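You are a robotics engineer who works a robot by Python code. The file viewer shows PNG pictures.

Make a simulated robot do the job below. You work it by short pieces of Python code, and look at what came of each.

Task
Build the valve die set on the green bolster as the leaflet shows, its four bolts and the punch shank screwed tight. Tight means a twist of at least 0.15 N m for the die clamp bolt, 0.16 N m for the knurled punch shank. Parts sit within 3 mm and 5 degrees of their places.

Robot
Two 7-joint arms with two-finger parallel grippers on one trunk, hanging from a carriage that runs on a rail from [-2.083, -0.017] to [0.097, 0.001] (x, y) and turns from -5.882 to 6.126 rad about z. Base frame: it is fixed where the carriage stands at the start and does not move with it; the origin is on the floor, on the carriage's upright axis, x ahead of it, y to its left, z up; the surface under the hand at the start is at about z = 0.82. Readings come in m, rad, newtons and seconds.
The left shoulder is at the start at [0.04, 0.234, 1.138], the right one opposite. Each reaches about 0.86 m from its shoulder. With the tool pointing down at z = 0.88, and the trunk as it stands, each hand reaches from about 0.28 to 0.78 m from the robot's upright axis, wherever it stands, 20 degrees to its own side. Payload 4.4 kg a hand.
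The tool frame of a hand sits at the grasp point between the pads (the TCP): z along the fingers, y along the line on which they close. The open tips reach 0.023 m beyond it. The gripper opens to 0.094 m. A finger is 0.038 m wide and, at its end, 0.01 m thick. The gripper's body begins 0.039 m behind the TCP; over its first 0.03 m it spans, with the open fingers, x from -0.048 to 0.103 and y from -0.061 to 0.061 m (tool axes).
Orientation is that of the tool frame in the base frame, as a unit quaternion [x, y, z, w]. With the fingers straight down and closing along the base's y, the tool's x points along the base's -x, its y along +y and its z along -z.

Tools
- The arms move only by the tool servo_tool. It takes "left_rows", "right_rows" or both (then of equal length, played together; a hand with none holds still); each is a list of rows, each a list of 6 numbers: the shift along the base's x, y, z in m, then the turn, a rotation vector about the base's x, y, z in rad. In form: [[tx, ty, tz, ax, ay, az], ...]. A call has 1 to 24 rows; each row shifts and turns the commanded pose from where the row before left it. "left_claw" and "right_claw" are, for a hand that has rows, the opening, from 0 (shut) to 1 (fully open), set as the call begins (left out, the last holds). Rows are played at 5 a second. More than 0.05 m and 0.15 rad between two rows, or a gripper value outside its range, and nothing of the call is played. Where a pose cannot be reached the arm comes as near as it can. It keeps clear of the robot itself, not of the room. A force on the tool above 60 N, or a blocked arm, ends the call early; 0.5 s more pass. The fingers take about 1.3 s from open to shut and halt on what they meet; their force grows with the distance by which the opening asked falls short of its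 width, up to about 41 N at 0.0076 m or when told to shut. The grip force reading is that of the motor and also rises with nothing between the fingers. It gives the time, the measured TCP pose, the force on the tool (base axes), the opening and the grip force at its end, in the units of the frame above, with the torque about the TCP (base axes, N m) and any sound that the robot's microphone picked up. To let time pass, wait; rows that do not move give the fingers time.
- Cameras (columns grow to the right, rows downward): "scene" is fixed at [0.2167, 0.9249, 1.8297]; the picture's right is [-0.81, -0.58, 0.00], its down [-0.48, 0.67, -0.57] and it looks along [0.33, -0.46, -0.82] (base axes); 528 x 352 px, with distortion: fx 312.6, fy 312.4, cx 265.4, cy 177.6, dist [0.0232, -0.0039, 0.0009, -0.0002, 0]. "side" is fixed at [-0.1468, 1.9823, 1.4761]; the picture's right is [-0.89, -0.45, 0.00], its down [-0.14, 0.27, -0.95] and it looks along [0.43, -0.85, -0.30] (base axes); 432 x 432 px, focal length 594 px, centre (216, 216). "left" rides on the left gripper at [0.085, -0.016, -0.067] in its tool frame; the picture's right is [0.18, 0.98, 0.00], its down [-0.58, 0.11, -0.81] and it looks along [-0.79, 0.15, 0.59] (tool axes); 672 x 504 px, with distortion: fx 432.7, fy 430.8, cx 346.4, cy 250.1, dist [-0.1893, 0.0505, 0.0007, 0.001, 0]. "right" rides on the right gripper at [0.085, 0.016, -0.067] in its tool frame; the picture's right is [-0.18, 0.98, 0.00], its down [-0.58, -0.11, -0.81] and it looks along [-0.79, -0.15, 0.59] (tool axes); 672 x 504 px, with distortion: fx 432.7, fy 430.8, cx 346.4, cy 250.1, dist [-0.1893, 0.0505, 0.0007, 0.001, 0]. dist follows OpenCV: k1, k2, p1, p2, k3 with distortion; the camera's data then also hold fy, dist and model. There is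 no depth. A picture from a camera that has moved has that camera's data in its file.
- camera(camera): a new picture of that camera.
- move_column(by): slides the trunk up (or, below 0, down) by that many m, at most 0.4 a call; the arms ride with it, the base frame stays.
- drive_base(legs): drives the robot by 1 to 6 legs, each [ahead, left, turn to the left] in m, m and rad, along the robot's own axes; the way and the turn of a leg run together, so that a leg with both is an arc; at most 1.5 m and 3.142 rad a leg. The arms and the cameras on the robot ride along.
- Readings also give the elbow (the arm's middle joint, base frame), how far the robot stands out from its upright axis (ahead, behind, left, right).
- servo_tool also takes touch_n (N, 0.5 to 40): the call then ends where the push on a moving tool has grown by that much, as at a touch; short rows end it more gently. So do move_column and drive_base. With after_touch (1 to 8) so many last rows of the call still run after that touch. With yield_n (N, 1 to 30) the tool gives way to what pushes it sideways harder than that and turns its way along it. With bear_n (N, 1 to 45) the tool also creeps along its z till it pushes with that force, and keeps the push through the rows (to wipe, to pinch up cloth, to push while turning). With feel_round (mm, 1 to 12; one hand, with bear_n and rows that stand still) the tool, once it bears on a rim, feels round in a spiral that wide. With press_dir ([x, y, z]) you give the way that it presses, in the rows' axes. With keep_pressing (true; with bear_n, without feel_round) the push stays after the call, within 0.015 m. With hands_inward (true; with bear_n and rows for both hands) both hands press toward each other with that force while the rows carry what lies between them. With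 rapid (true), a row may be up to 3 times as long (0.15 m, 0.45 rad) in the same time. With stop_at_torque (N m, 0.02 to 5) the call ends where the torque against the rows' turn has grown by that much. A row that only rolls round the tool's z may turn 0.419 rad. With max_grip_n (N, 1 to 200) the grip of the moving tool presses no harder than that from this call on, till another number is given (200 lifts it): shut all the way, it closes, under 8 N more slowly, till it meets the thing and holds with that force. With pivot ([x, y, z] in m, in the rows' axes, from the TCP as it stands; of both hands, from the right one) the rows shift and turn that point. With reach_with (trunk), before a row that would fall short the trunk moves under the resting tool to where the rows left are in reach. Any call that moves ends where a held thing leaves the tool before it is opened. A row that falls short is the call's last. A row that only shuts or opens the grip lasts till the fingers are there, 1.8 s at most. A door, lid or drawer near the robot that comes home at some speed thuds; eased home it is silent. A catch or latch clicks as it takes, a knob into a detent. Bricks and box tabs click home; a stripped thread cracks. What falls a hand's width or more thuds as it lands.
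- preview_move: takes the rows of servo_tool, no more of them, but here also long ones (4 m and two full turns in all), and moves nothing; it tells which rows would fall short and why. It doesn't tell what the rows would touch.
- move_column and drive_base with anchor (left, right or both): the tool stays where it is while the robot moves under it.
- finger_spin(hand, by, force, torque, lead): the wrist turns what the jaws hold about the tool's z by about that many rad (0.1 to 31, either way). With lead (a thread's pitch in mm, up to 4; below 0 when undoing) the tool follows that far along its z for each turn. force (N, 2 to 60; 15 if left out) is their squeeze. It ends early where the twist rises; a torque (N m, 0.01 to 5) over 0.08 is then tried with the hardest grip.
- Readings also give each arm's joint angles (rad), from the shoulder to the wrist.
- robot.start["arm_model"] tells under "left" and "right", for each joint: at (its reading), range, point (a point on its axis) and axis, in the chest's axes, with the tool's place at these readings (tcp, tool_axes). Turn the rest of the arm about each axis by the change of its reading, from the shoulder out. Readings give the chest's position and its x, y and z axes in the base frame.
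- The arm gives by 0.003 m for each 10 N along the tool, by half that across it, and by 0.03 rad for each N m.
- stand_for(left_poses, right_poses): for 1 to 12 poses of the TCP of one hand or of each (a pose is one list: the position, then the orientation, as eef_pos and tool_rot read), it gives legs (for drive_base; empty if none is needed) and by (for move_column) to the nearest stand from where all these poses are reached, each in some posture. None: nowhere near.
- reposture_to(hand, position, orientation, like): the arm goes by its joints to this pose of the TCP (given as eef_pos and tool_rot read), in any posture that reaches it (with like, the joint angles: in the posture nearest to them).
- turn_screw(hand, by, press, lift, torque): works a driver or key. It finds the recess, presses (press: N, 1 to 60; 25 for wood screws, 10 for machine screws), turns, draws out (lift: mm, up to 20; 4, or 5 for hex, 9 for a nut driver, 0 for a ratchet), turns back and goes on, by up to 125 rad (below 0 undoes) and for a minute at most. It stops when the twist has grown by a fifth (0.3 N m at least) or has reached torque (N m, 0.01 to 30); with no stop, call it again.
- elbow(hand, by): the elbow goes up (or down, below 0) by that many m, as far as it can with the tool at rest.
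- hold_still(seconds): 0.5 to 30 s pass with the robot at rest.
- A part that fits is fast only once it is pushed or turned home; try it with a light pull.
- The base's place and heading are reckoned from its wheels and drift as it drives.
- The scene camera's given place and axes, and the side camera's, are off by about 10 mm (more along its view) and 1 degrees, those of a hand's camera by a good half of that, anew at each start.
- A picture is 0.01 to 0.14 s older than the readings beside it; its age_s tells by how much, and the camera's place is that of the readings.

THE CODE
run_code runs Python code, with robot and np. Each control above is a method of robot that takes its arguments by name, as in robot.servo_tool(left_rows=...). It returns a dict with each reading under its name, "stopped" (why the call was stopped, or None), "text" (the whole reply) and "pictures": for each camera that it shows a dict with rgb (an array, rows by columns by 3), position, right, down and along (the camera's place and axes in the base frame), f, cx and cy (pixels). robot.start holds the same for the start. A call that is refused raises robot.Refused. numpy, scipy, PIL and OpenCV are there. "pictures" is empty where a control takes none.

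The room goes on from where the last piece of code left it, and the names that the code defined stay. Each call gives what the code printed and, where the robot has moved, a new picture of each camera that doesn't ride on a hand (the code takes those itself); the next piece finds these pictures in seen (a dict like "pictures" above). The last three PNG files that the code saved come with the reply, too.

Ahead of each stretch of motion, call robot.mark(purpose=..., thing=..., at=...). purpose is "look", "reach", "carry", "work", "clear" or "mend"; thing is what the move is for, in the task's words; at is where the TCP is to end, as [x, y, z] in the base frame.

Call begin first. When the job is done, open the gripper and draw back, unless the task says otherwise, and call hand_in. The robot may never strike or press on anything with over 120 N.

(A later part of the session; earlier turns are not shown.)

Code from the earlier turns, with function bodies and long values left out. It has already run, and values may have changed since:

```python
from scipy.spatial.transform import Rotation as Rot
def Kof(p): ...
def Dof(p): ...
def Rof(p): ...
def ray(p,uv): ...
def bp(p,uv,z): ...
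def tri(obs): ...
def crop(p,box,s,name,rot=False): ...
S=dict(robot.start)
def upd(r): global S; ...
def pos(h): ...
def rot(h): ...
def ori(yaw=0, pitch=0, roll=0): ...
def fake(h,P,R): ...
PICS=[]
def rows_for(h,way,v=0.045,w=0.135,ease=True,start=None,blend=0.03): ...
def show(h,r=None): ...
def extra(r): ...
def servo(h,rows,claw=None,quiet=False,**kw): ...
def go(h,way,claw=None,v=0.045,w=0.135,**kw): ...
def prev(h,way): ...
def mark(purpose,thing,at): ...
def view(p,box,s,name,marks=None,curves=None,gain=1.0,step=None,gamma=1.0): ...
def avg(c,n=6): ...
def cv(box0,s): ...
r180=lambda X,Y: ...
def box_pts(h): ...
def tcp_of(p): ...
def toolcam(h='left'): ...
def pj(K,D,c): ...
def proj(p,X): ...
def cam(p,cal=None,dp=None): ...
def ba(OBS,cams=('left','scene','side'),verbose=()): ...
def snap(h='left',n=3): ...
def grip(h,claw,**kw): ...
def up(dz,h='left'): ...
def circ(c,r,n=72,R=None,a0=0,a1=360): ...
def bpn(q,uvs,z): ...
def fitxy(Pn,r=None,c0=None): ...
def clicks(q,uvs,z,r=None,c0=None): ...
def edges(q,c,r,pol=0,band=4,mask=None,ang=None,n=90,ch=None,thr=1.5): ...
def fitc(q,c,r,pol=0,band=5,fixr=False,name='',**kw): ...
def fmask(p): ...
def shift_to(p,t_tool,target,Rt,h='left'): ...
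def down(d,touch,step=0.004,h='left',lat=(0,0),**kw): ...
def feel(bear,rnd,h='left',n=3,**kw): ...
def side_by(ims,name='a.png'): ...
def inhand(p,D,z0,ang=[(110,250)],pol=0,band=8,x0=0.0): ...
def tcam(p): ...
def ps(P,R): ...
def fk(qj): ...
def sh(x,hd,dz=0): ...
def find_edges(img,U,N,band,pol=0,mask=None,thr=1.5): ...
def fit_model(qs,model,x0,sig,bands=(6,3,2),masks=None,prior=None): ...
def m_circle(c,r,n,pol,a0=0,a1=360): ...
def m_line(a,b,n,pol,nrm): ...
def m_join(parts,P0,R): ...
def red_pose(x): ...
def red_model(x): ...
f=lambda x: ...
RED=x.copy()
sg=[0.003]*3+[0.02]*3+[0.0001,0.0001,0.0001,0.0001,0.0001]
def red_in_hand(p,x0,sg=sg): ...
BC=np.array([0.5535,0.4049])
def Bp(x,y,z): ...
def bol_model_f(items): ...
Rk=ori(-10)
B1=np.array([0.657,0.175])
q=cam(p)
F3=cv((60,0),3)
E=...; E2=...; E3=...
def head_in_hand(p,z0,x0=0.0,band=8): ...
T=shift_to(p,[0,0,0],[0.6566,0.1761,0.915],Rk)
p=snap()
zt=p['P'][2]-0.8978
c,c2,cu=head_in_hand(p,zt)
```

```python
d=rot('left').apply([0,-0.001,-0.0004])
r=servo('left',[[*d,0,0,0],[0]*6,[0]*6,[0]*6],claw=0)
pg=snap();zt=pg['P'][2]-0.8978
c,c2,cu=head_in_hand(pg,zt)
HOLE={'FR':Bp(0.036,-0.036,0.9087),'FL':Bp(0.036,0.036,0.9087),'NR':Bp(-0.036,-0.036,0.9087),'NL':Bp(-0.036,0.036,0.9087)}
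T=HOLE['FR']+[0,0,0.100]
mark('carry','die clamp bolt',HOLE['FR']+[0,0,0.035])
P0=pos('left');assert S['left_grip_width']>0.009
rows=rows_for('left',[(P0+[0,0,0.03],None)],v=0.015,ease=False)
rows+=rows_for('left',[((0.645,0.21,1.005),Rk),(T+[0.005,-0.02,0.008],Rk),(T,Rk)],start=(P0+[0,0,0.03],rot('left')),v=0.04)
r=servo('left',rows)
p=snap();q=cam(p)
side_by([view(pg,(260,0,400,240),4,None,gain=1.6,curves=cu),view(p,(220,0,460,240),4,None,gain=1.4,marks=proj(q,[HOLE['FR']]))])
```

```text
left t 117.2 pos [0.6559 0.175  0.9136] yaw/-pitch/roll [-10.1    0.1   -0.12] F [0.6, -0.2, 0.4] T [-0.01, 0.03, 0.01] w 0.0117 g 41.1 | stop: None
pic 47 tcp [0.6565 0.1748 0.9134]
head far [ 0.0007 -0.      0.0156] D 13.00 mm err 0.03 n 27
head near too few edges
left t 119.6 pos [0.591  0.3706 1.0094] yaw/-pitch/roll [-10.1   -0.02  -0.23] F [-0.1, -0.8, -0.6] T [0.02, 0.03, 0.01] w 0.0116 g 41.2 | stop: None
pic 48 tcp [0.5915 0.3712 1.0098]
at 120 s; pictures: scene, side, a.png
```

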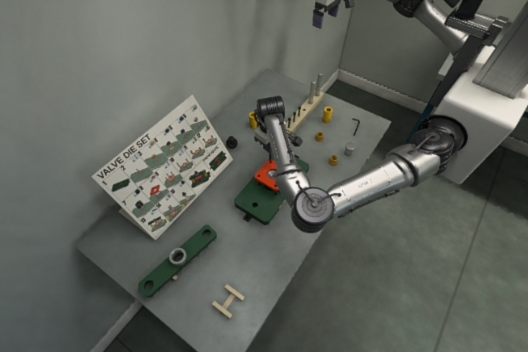

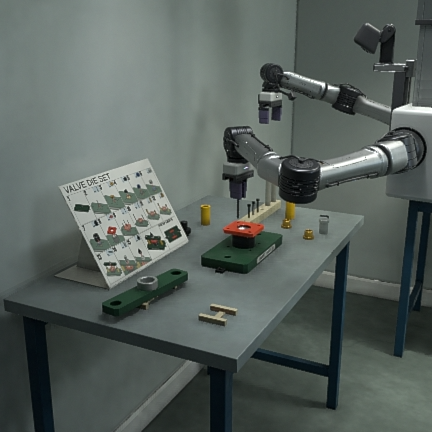

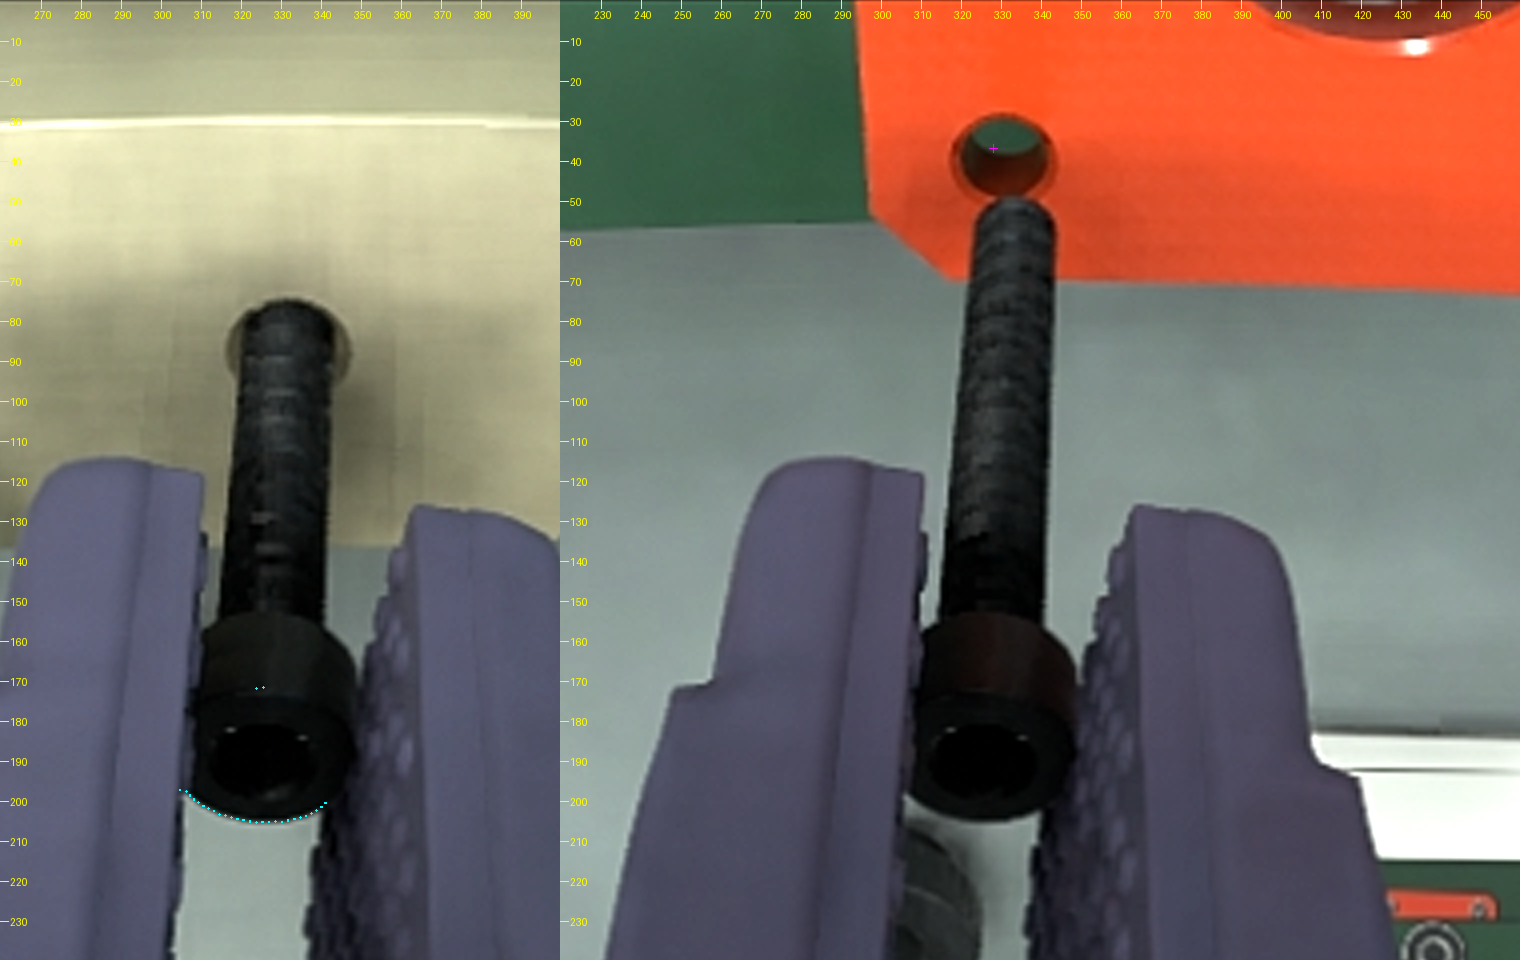

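```python
tc=tcam(p)
for z in(0.084,0.086,0.088,0.090):
    c,_,E=fitc(tc,bp(tc,(333.5,57),z),0.004,pol=1,band=3,ang=[(-80,80)],fixr=True,name='tip')
xr,E2=fit_model([q],red_model,np.r_[BC+0.0005,0.9087,0,0,np.radians(0.1),RED[6:]],[0.002,0.002,0.0005,0.001,0.001,0.003]+sg[6:],masks=[fmask(p)]);print(xr[:3],np.degrees(xr[3:6]))
h=red_pose(xr)[1].apply([0.036,-0.036,0])+xr[:3];print(h)
h2,_,E3=fitc(q,h-[0,0,0.0009],0.0045,band=2,fixr=True,name='hole',ang=[(40,300)],ch=[1,0,0],pol=1)
# rack hole as seen while the bolt was still in it
cr,_,_=fitc(cam(pg),[0.6565,0.176,0.8487],0.0054,pol=1,band=3,ang=[(70,290)],name='rack hole');print(pg['R'].inv().apply(cr-pg['P']))
view(p,(290,0,380,110),9,'a.png',gain=1.4,curves=[E,E2[0],E3])
```

```text
tip [0.0014 0.0005 0.084 ] D 8.00 mm err 0.07 n 32
tip [0.0004 0.0007 0.086 ] D 8.00 mm err 0.01 n 32
tip [-0.0006  0.0008  0.088 ] D 8.00 mm err 0.01 n 32
tip [-0.0017  0.0009  0.09  ] D 8.00 mm err 0.01 n 31
edges 91 median px 0.18 out 2
[0.5551 0.4061 0.9086] [-0.0028 -0.0068 -0.0728]
[0.5911 0.3701 0.9086]
hole [0.591  0.3702 0.9077] D 9.00 mm err 0.08 n 62
rack hole [0.6557 0.1752 0.8487] D 10.84 mm err 0.00 n 55
[0.0007 0.0006 0.0647]
at 120 s; pictures: a.png
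```

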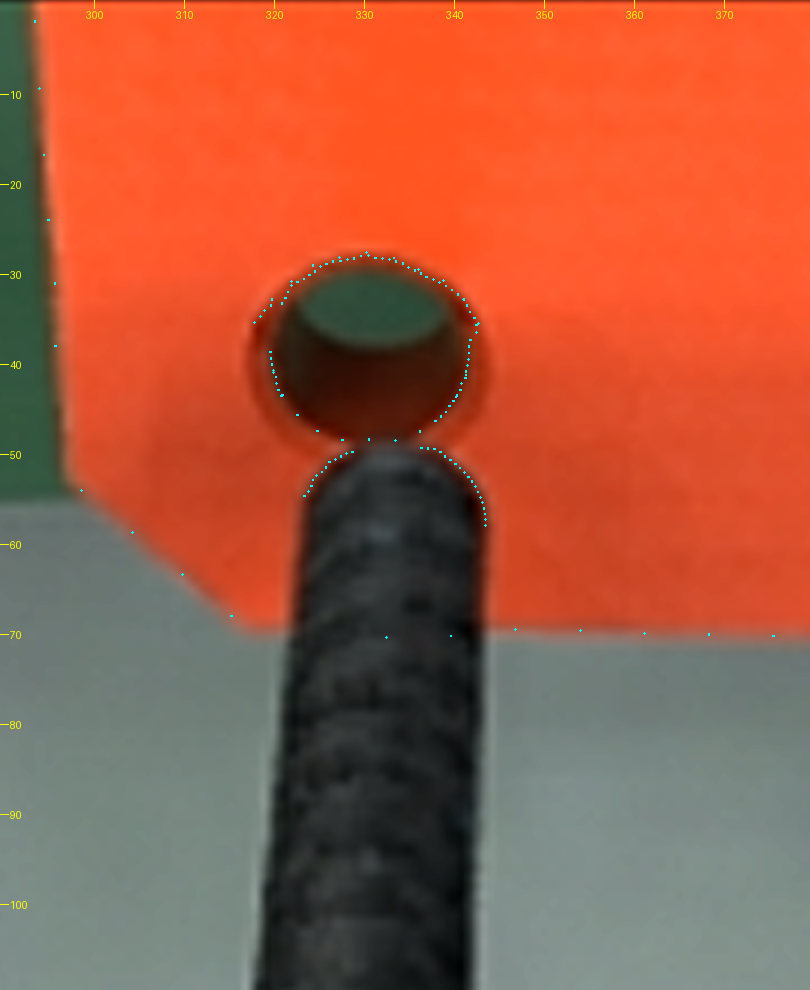

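```python
tip=np.array([0.0006,0.0006,0.087])
T=shift_to(p,tip,[0.591,0.3702,0.9125],Rk)
d=T-pos('left');dr=(Rk*p['R'].inv()).as_rotvec()
r=servo('left',[[*(d*[1,1,0.5]),*dr],[0,0,d[2]/2,0,0,0]])
p=snap();q=cam(p)
xr,E2=fit_model([q],red_model,xr,[0.002,0.002,0.0005,0.001,0.001,0.003]+sg[6:],masks=[fmask(p)],bands=(5,3,2))
h=red_pose(xr)[1].apply([0.036,-0.036,0])+xr[:3]
err=(h-(p['P']+p['R'].apply(tip)));print('err',err)
view(p,(290,0,380,110),7,'a.png',gain=1.4,curves=[E2[0]])
```

```text
left t 120.4 pos [0.5901 0.3692 0.9983] yaw/-pitch/roll [-10.21  -0.33   0.14] F [-1.1, 0.2, -0.7] T [0.03, 0.0, -0.02] w 0.0116 g 40.6 | stop: None
pic 49 tcp [0.5905 0.3687 0.998 ]
edges 86 median px 0.15 out 7
err [ 0.0002 -0.0001 -0.0029]
at 120 s; pictures: scene, side, a.png
```

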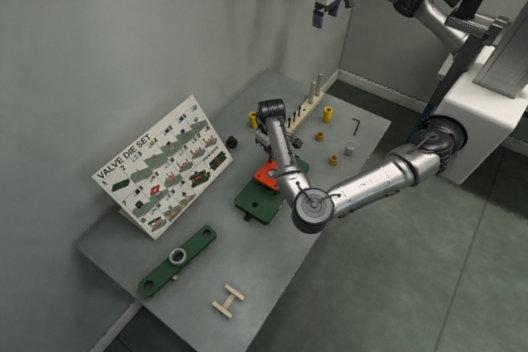

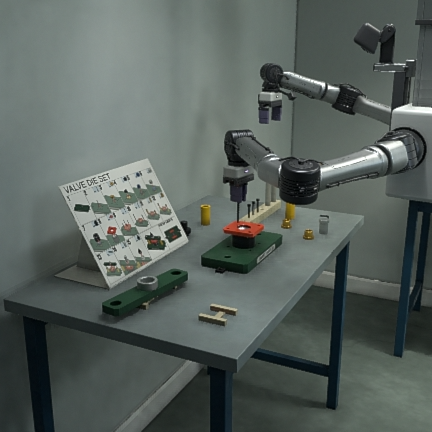

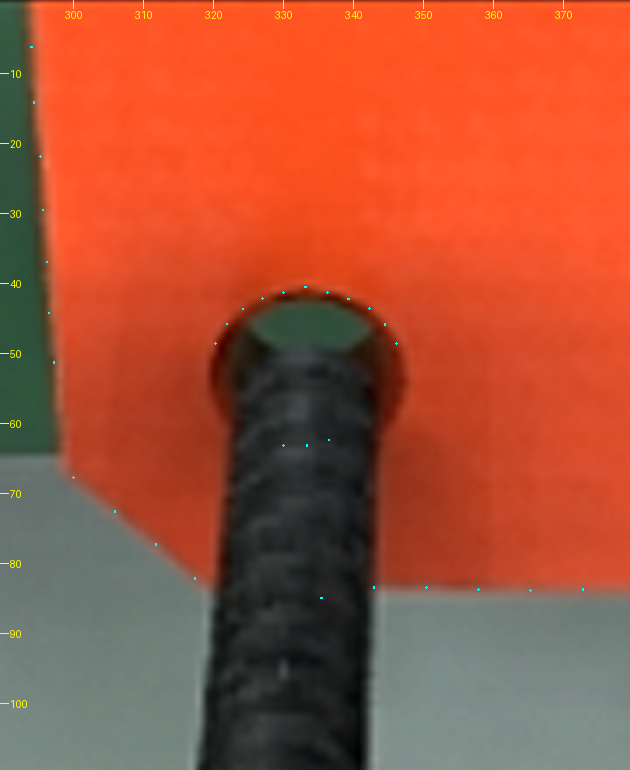

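```python
mark('work','die clamp bolt',HOLE['FR']+[0,0,0.027])
rows=[[0,0,-0.003,0,0,0]]*2+[[0,0,-0.005,0,0,0]]*10+[[0,0,-0.002,0,0,0]]*7
r=servo('left',rows,touch_n=6)
p=snap();q=cam(p);print('tip',p['P']+p['R'].apply(tip))
head_in_hand(p,0.0156)
sd=avg('side')
side_by([view(p,(240,0,440,240),4,None,gain=1.4),view(sd,(215,205,275,260),14,None,gain=1.6)])
```

```text
> stopped in row 18 (left hand): the force on the tool changed by as much as was asked; the commanded pose now lies on the row's line, as far along as the tool got
left t 124.5 pos [0.5904 0.3685 0.9365] yaw/-pitch/roll [-10.1   -0.21   0.25] F [-2.0, 1.8, 1.7] T [0.01, 0.07, 0.0] w 0.0114 g 40.4 | stop: stopped in row 18 (left hand): the force on the tool changed by as much as was asked; the commanded pose now lies on the row's line, as far along as the tool got
pic 50 tcp [0.5909 0.3684 0.9364]
tip [0.5907 0.3694 0.8494]
head far [ 0.0008 -0.0001  0.0156] D 13.00 mm err 0.01 n 27
head near [0.001  0.0003 0.0156] D 13.00 mm err 0.05 n 9
at 124 s; pictures: scene, side, a.png
```

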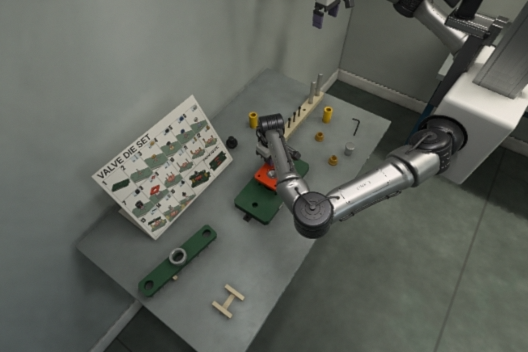

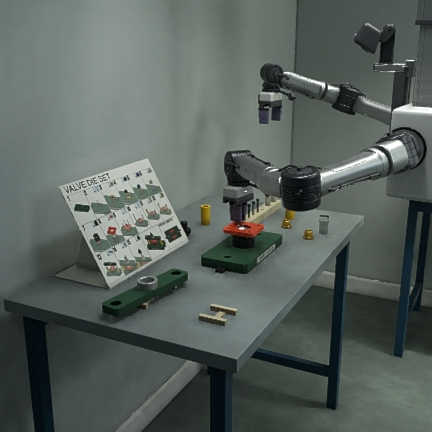

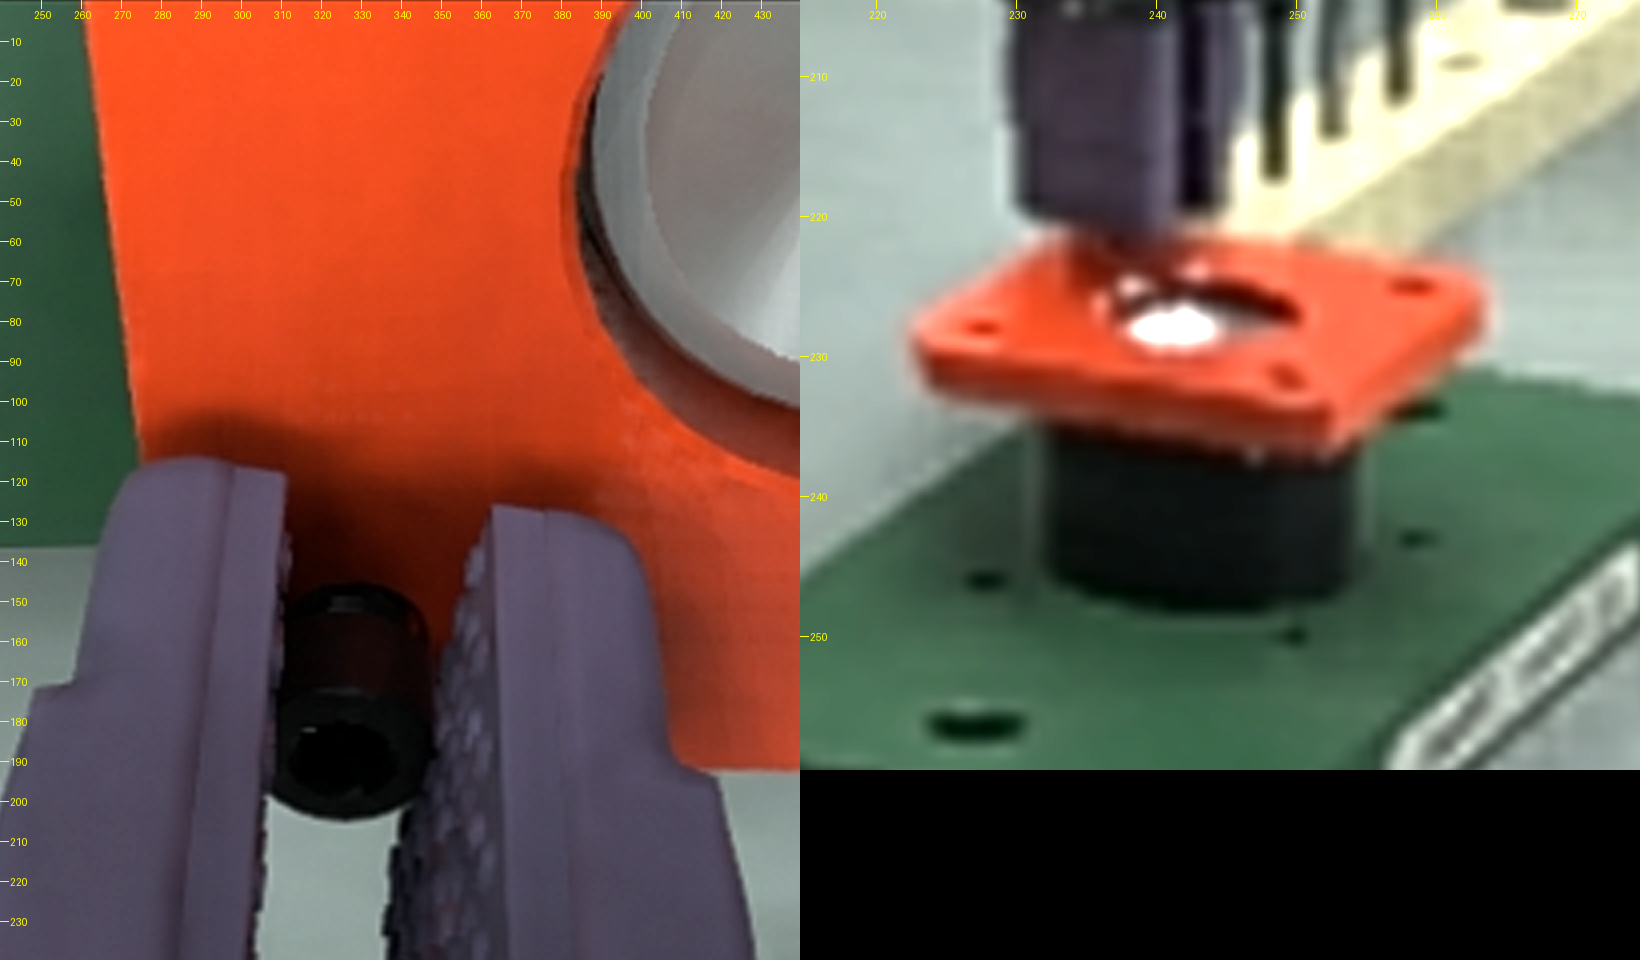

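```python
def plate_fit(p,x0,bands=(6,3,2)):
    q=cam(p);return fit_model([q],red_model,x0,[0.002,0.002,0.001,0.002,0.002,0.01]+sg[6:],masks=[fmask(p)],bands=bands)
xr,E2=plate_fit(p,xr);print(xr[:3],np.degrees(xr[3:6]))
h=red_pose(xr)[1].apply([0.036,-0.036,0])+xr[:3];print('hole',h,'head',p['P']+p['R'].apply([0.0008,0,0.016]))
dr=(Rk*p['R'].inv()).as_rotvec()
r=servo('left',[[0]*6,[0]*6,[-0.0009,0.0004,0.0008,*dr]],claw=0.2)
p=snap();c,c2,cu=head_in_hand(p,0.0164)
view(p,(240,0,440,240),4,'a.png',gain=1.4,curves=cu)
```

```text
edges 80 median px 0.12 out 2
[0.5546 0.4049 0.9082] [ 0.1335 -0.0922 -0.0693]
hole [0.5905 0.3689 0.9082] head [0.5902 0.3686 0.9204]
left t 125.6 pos [0.5905 0.3679 0.9378] yaw/-pitch/roll [-10.21  -0.21   0.25] F [0.3, 0.1, 1.2] T [-0.01, 0.0, -0.02] w 0.0185 g 0.1 | stop: None
pic 51 tcp [0.5904 0.3677 0.9379]
head far [0.0003 0.0008 0.0164] D 13.00 mm err 0.01 n 27
head near [0.0002 0.0004 0.0164] D 13.00 mm err 0.11 n 19
at 126 s; pictures: scene, side, a.png
```

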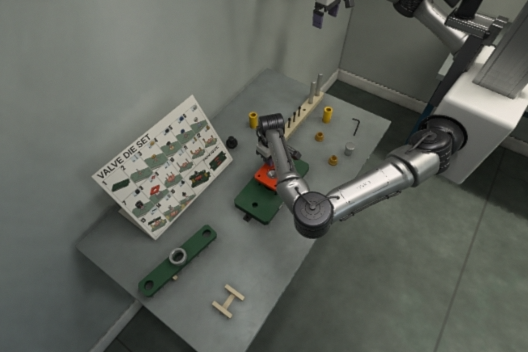

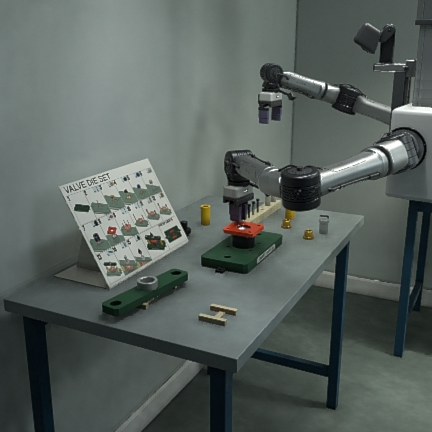

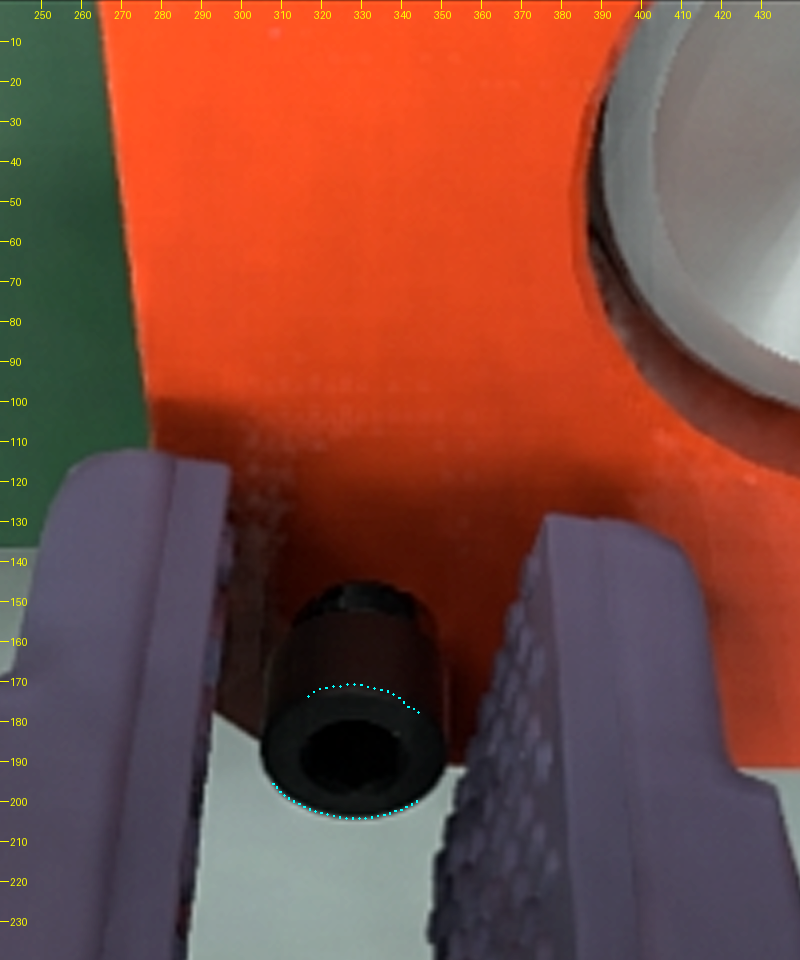

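```python
r=upd(robot.finger_spin(hand='left',by=12.6,force=15,lead=1.25));extra(r);show('left');print(S['left_joint angles'])
p=snap();q=cam(p)
view(p,(140,0,560,260),3.5,'a.png',gain=1.4)
```

```text
> fingers rolled: 12.601
   > strokes: 6
left t 171.2 pos [0.5911 0.3689 0.9347] yaw/-pitch/roll [-12.17   0.22  -0.14] F [0.4, 0.1, -0.9] T [0.0, 0.0, 0.04] w 0.0201 g 0.1 | stop: None
[0.785, 1.126, -0.695, 1.895, 1.319, -1.801, 0.471]
pic 52 tcp [0.5915 0.3689 0.9348]
at 171 s; pictures: scene, side, a.png
```

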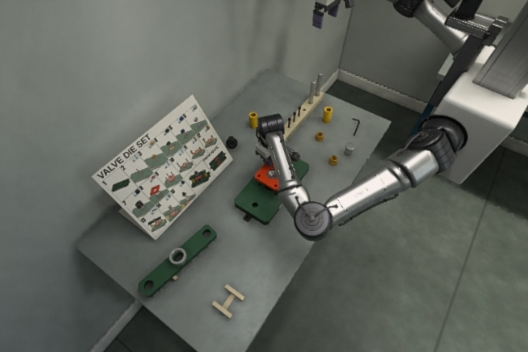

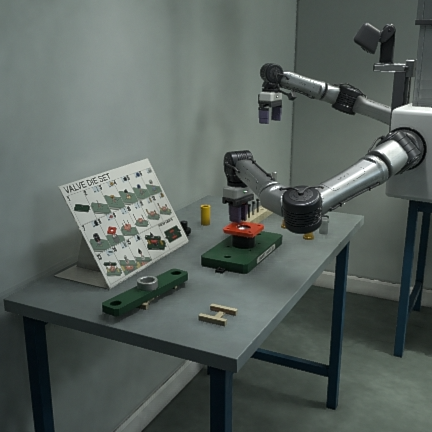

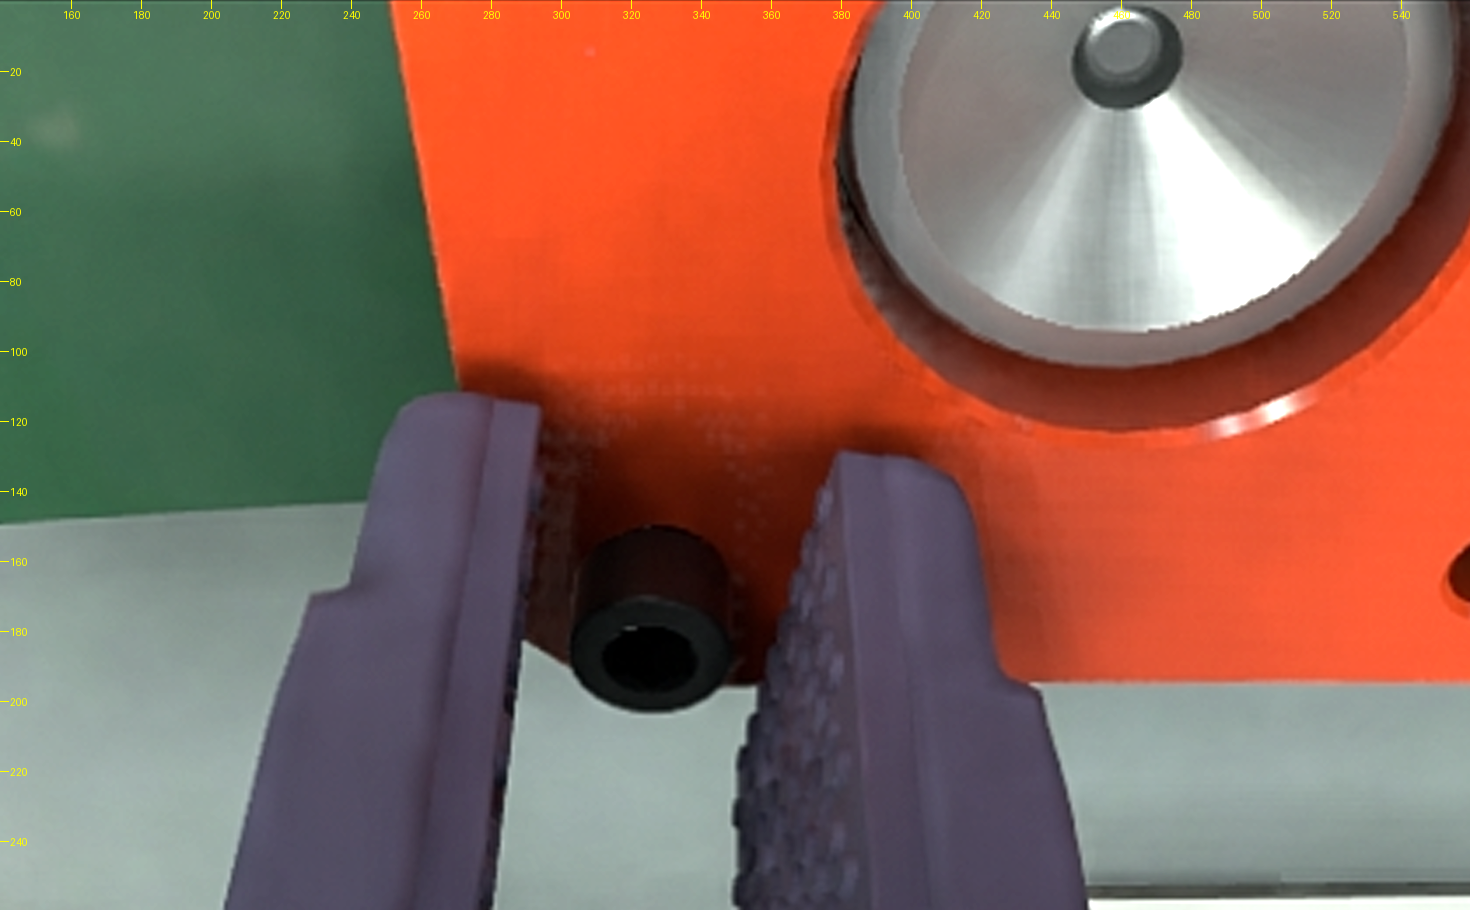

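```python
def bolt_model(x):
    # head: top edge circle (far side) and lower edge circle (near side); x = centre of top edge, view azimuth
    az=x[3]
    return m_join([m_circle([0,0,0],0.0065,30,1,az-85,az+85),m_circle([0,0,-0.0072],0.0065,24,0,az+180-70,az+180+70)],x[:3],Rot.identity())
xr,E2=plate_fit(p,xr);print(xr[:3],np.degrees(xr[3:6]))
h=red_pose(xr)[1].apply([0.036,-0.036,0])+xr[:3];print('hole',h)
for z in(0.917,0.918,0.919):
    c,rr,E=fitc(q,bp(q,(325.5,186),z),0.0065,pol=1,band=4,ang=[(-100,80)],name='head',ch=[1,0.3,0.3])
view(p,(280,130,380,220),8,'a.png',gain=1.8,curves=[E])
```

```text
edges 81 median px 0.18 out 2
[0.5554 0.4053 0.908 ] [ 0.0681 -0.1231 -0.0162]
hole [0.5914 0.3693 0.9081]
head [0.5926 0.3687 0.917 ] D 12.74 mm err 0.01 n 44
head [0.5915 0.3688 0.918 ] D 12.58 mm err 0.01 n 44
head [0.5905 0.3689 0.919 ] D 12.43 mm err 0.01 n 44
at 171 s; pictures: a.png
```

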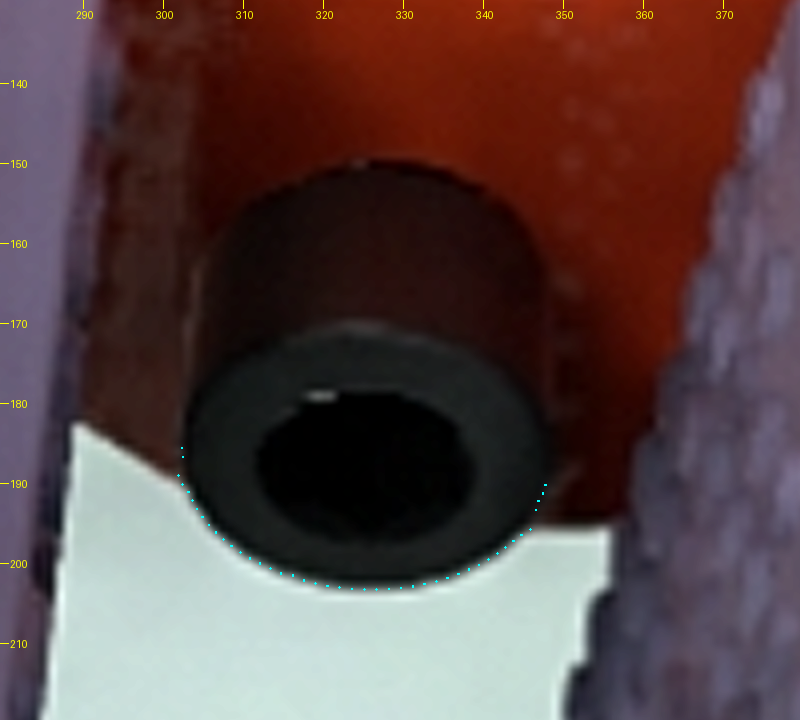

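```python
def spin(by,**kw):
    r=upd(robot.finger_spin(hand='left',by=by,**kw));extra(r);show('left');return r
def gap(p,key,x0,zguess):
    q=cam(p);xr,_=plate_fit(p,x0);hx,hy={'FR':(1,-1),'FL':(1,1),'NR':(-1,-1),'NL':(-1,1)}[key]
    h=red_pose(xr)[1].apply([0.036*hx,0.036*hy,0])+xr[:3]
    az=np.degrees(np.arctan2(*(h-q['position'])[[1,0]]))
    c,rr,E=fitc(q,[h[0],h[1],zguess],0.0065,pol=1,band=8,ang=[(az-70,az+70)],name='head',ch=[1,0.3,0.3],fixr=True)
    o=q['position'];u=np.array([np.cos(np.radians(az)),np.sin(np.radians(az)),0]);far=c+0.0065*u
    k=((h+0.0065*u-o)@u)/((far-o)@u);z=(o+(far-o)*k)[2]
    print('plate',xr[:3],np.degrees(xr[3:6]),'gap mm %.2f'%(1000*(z-0.0073-h[2])),'head in tool',p['R'].inv().apply([h[0],h[1],z]-p['P']))
    return xr,z-0.0073-h[2],E
r=spin(11.0,force=15,lead=1.25)
p=snap();xr,g,E=gap(p,'FR',xr,0.9158)
view(p,(140,0,560,260),3.5,'a.png',gain=1.4,curves=[E])
```

```text
> fingers rolled: 10.996
   > strokes: 5
left t 208.5 pos [0.5902 0.3679 0.9317] yaw/-pitch/roll [-102.91   -0.     -0.73] F [-0.2, -0.1, 0.6] T [0.02, 0.0, 0.01] w 0.0201 g 0.0 | stop: None
pic 53 tcp [0.5903 0.3686 0.9326]
edges 85 median px 0.18 out 2
head [0.59   0.3682 0.9158] D 13.00 mm err 0.01 n 35
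plate [0.5548 0.4052 0.9083] [0.0748 0.3842 0.0287] gap mm 1.52 head in tool [0.0007 0.0005 0.0158]
at 209 s; pictures: scene, side, a.png
```

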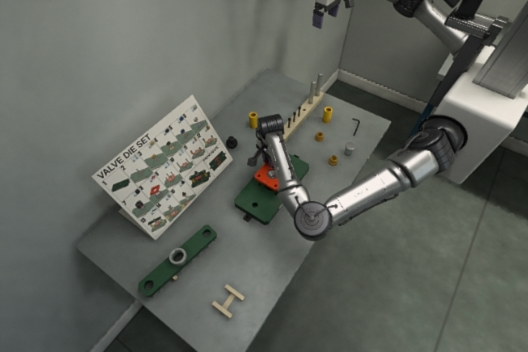

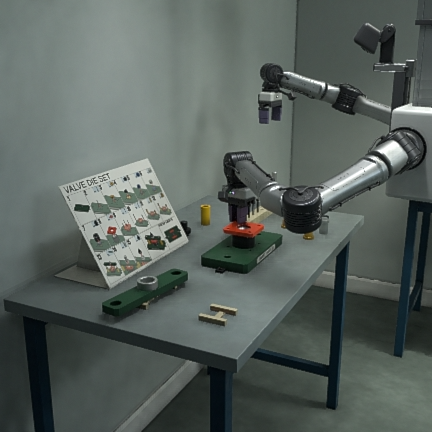

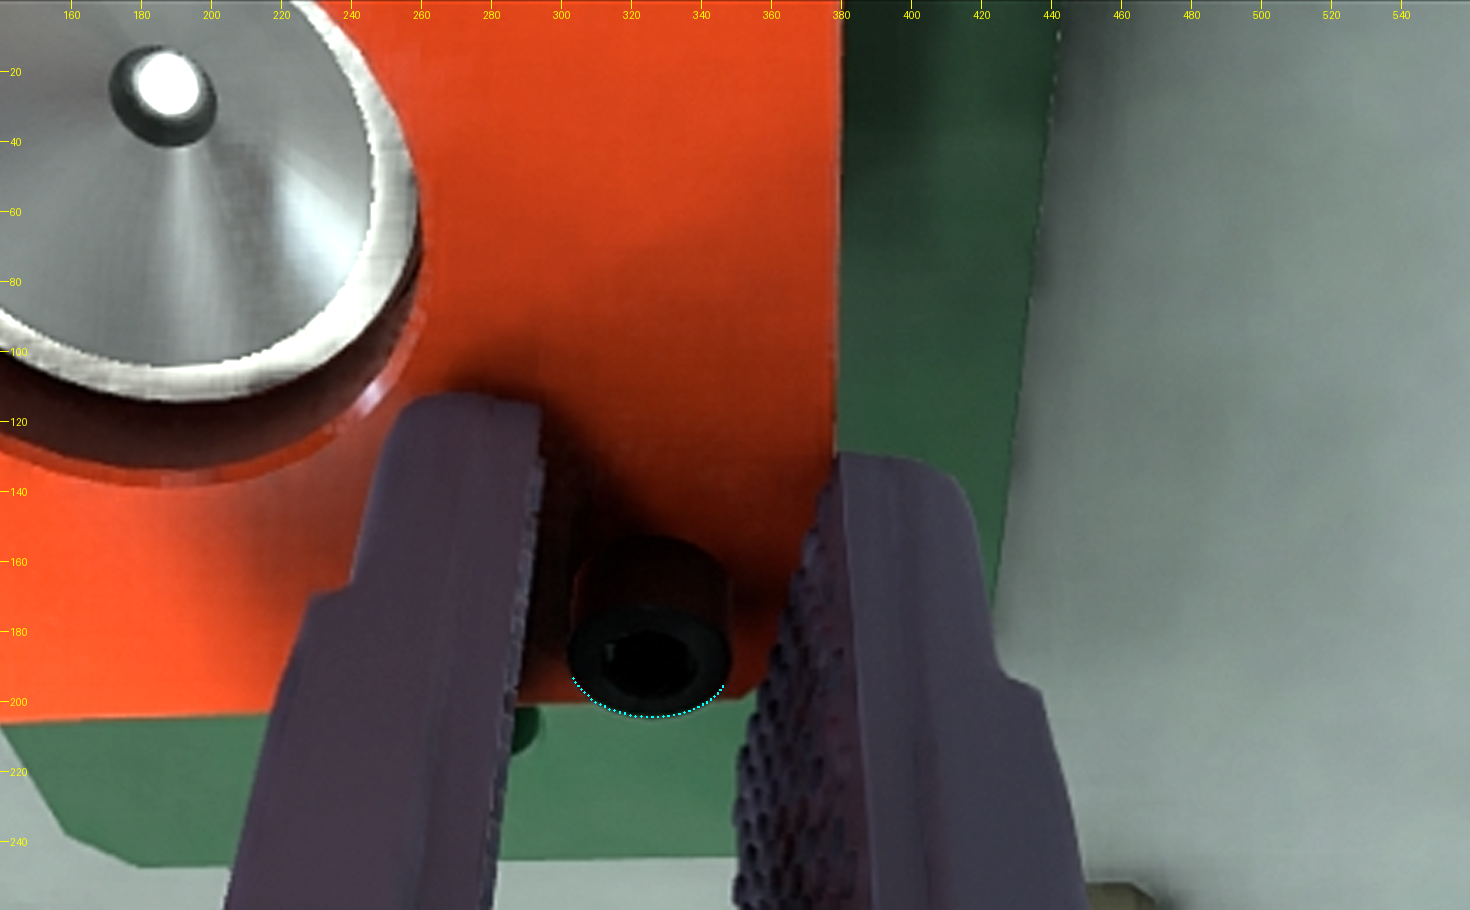

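```python
r=spin(3.0,force=15,lead=0.3)
p=snap()
xr,g,E=gap(p,'FR',xr,0.916)
view(p,(140,0,560,260),3.5,'a.png',gain=1.4,curves=[E]);print(S['left_joint angles'])
```

```text
> fingers rolled: 3.002
   > strokes: 3
left t 223.6 pos [0.5905 0.369  0.9313] yaw/-pitch/roll [-154.7    -0.82   -0.54] F [-0.7, -0.5, -0.1] T [-0.02, -0.02, 0.0] w 0.0202 g 0.1 | stop: None
pic 54 tcp [0.5905 0.3689 0.9315]
edges 134 median px 0.16 out 7
head [0.5912 0.3694 0.916 ] D 13.00 mm err 0.00 n 35
plate [0.5552 0.4052 0.9085] [0.9392 1.2878 0.0742] gap mm 1.54 head in tool [0.0011 0.0001 0.0155]
[0.82, 1.136, -0.749, 1.89, 1.333, -1.785, -2.011]
at 224 s; pictures: scene, side, a.png
```

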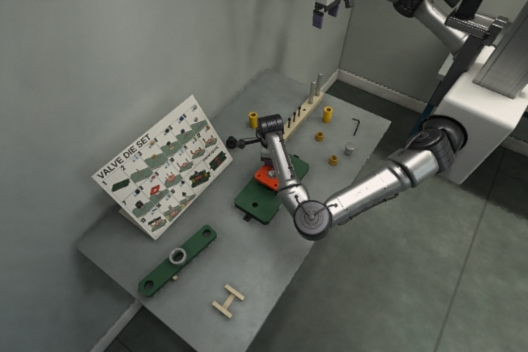

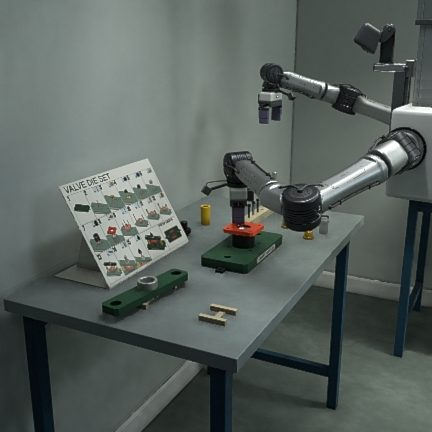

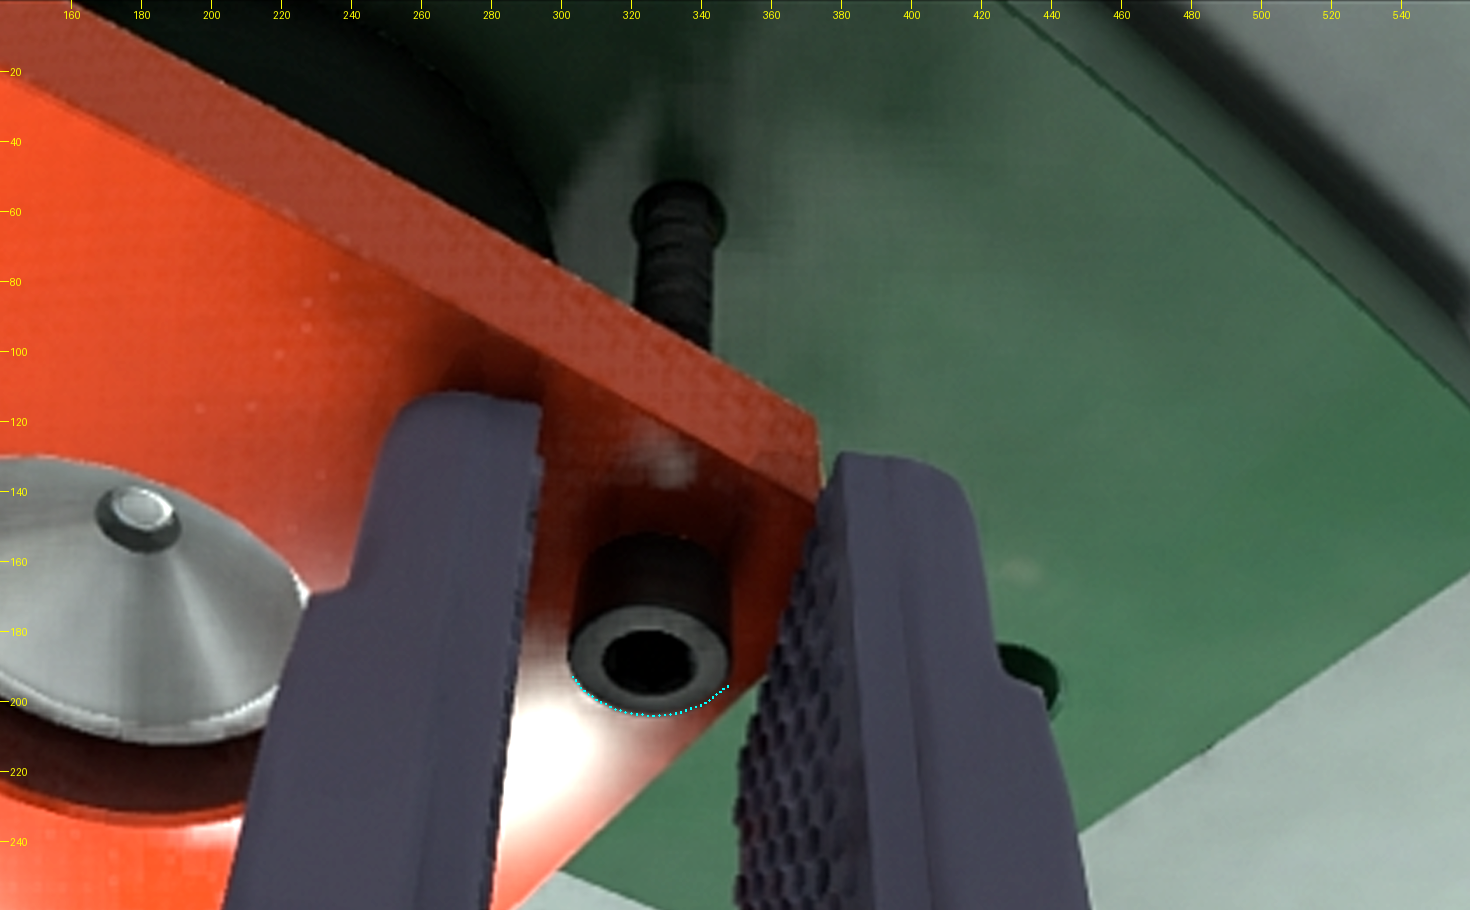

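```python
q=cam(p)
def red_model2(x):
    a,c,rh,rb,zc=x[6:11];parts=[]
    for k in range(4):
        Rk=Rot.from_euler('z',90*k,degrees=True)
        parts.append(m_line(Rk.apply([a,-a+c,0]),Rk.apply([a,a-c,0]),24,0,Rk.apply([1,0,0])))
        parts.append(m_circle(Rk.apply([0.036,0.036,-zc]),rh,24,1))
    parts.append(m_line([a,-a+c,-0.012],[a,a-c,-0.012],24,0,[1,0,0]))
    return m_join(parts,*red_pose(x))
xt,E2=fit_model([q],red_model2,xr,[0.002,0.002,0.002,0.05,0.05,0.01]+sg[6:],masks=[fmask(p)]);print(xt[:3],np.degrees(xt[3:6]))
cb_,_,E3=fitc(q,HOLE['FR']*[1,1,0]+[0,0,0.8508],0.0053,pol=1,band=4,name='FR hole',ang=[(-70,110)])
for z in(0.9145,0.915,0.916):
    c,rr,E=fitc(q,bp(q,(325,187),z),0.0065,pol=1,band=3,ang=[(140,270)],name='head',ch=[1,0.0,-0.5],fixr=True)
    c,rr,E4=fitc(q,c-[0,0,0.0073],0.0065,pol=1,band=3,ang=[(-40,90)],name='head low',ch=[1,0.0,-0.5],fixr=True,thr=0.5)
view(p,(0,0,672,340),2.3,'a.png',gain=1.3,curves=[proj(q,red_model2(xt)[0]),E3])
view(p,(280,130,380,220),8,'b.png',gain=2.5,curves=[E,E4])
```

```text
edges 145 median px 0.19 out 8
[0.5552 0.4053 0.9085] [0.9454 1.2591 0.0594]
FR hole [0.5908 0.3691 0.8508] D 10.13 mm err 0.01 n 45
head [0.5897 0.3686 0.9145] D 13.00 mm err 0.01 n 33
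head low [0.5901 0.3689 0.9072] D 13.00 mm err 0.07 n 33
head [0.5902 0.3688 0.915 ] D 13.00 mm err 0.01 n 33
head low [0.5905 0.3691 0.9077] D 13.00 mm err 0.06 n 33
head [0.5912 0.3694 0.916 ] D 13.00 mm err 0.05 n 33
head low [0.5912 0.3696 0.9087] D 13.00 mm err 0.08 n 33
at 224 s; pictures: a.png, b.png
```

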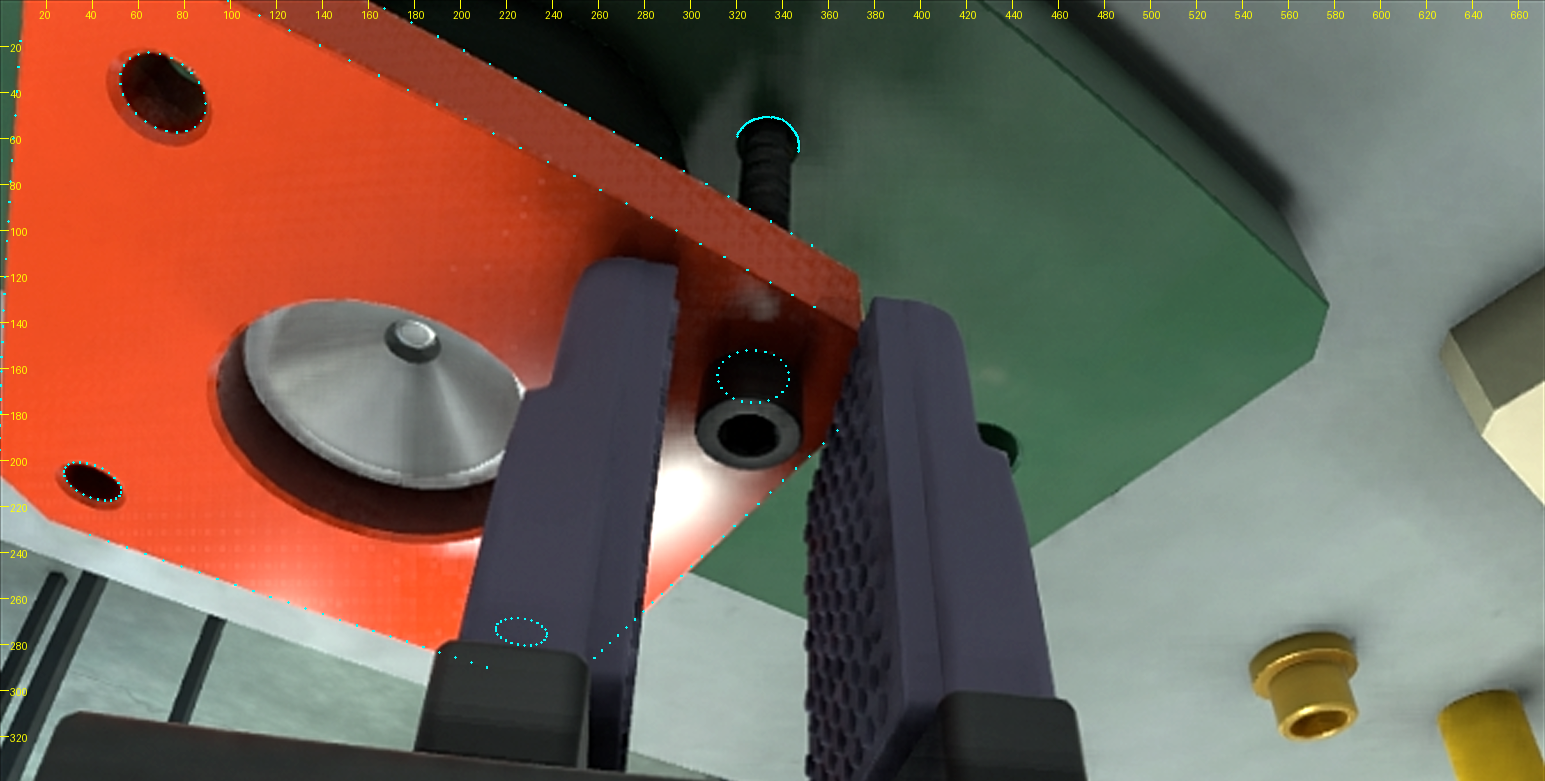

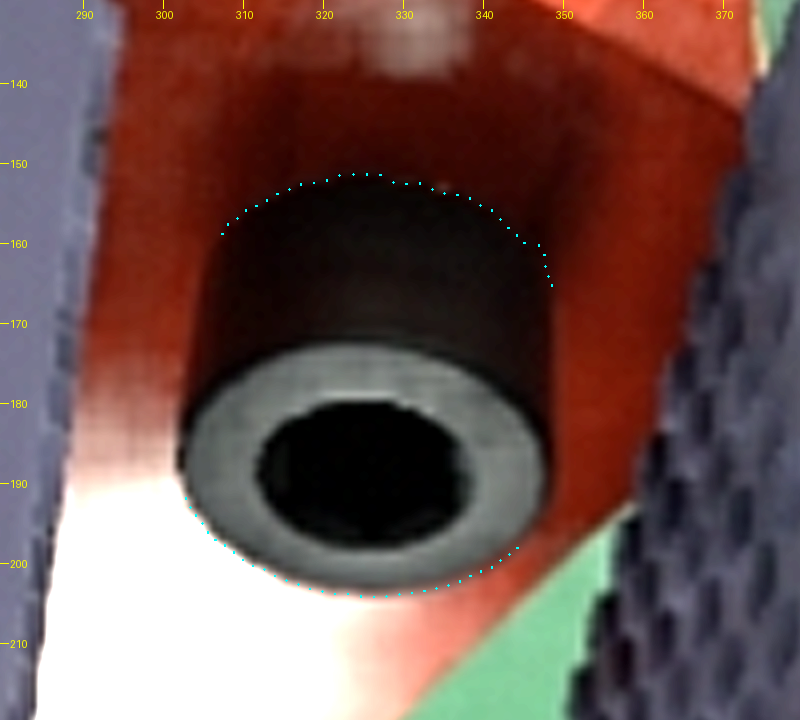

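```python
def bm(x):
    parts=[m_circle([0.036,-0.036,0],0.0051,24,1,-70,110),m_line([0.0749,-0.135,0],[0.0749,-0.03,0],24,0,[1,0,0]),m_line([-0.04,-0.1498,0],[0.06,-0.1498,0],24,0,[0,-1,0]),m_line([-0.0749,-0.135,0],[-0.0749,-0.1,0],10,0,[-1,0,0]),m_circle([0,-0.115,-0.0011],0.0102,30,1,-90,0)]
    return m_join(parts,x[:3],Rot.from_rotvec([x[4],x[5],0])*Rot.from_euler('z',x[3]))
xb2,E=fit_model([q],bm,[0.5545,0.405,0.8508,0.008,0,0],[0.002,0.002,0.002,0.01,0.01,0.01],masks=[fmask(p)]);print(xb2[:3],np.degrees(xb2[3:]))
print(xb2[:3]+Rot.from_euler('z',xb2[3]).apply([0.036,-0.036,0]))
for i in(50,51,52,53):
    pp=PICS[i];x_,_=fit_model([cam(pp)],red_model,np.r_[0.555,0.405,0.9082,0,0,0,RED[6:]],[0.002,0.002,0.002,0.05,0.05,0.01]+sg[6:],masks=[fmask(pp)]);print(i,x_[:3],np.degrees(x_[3:6]))
sd=avg('side')
view(p,(300,0,600,290),4,'a.png',gain=1.3,curves=E)
view(sd,(215,205,275,260),14,'b.png',gain=1.6)
```

```text
edges 94 median px 0.16 out 0
[0.553  0.4039 0.8474] [ 0.4724 -0.859   0.2981]
[0.5893 0.3682 0.8474]
edges 80 median px 0.15 out 1
50 [0.5545 0.4049 0.9083] [ 0.1698 -0.1404 -0.08  ]
edges 83 median px 0.14 out 2
51 [0.5548 0.4049 0.9089] [ 0.1068 -0.158  -0.1695]
edges 81 median px 0.17 out 2
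52 [0.5553 0.4053 0.9081] [ 0.0416 -0.1332 -0.0325]
edges 85 median px 0.16 out 3
53 [0.5549 0.4052 0.9084] [ 0.1506  0.5028 -0.0797]
at 224 s; pictures: a.png, b.png
```

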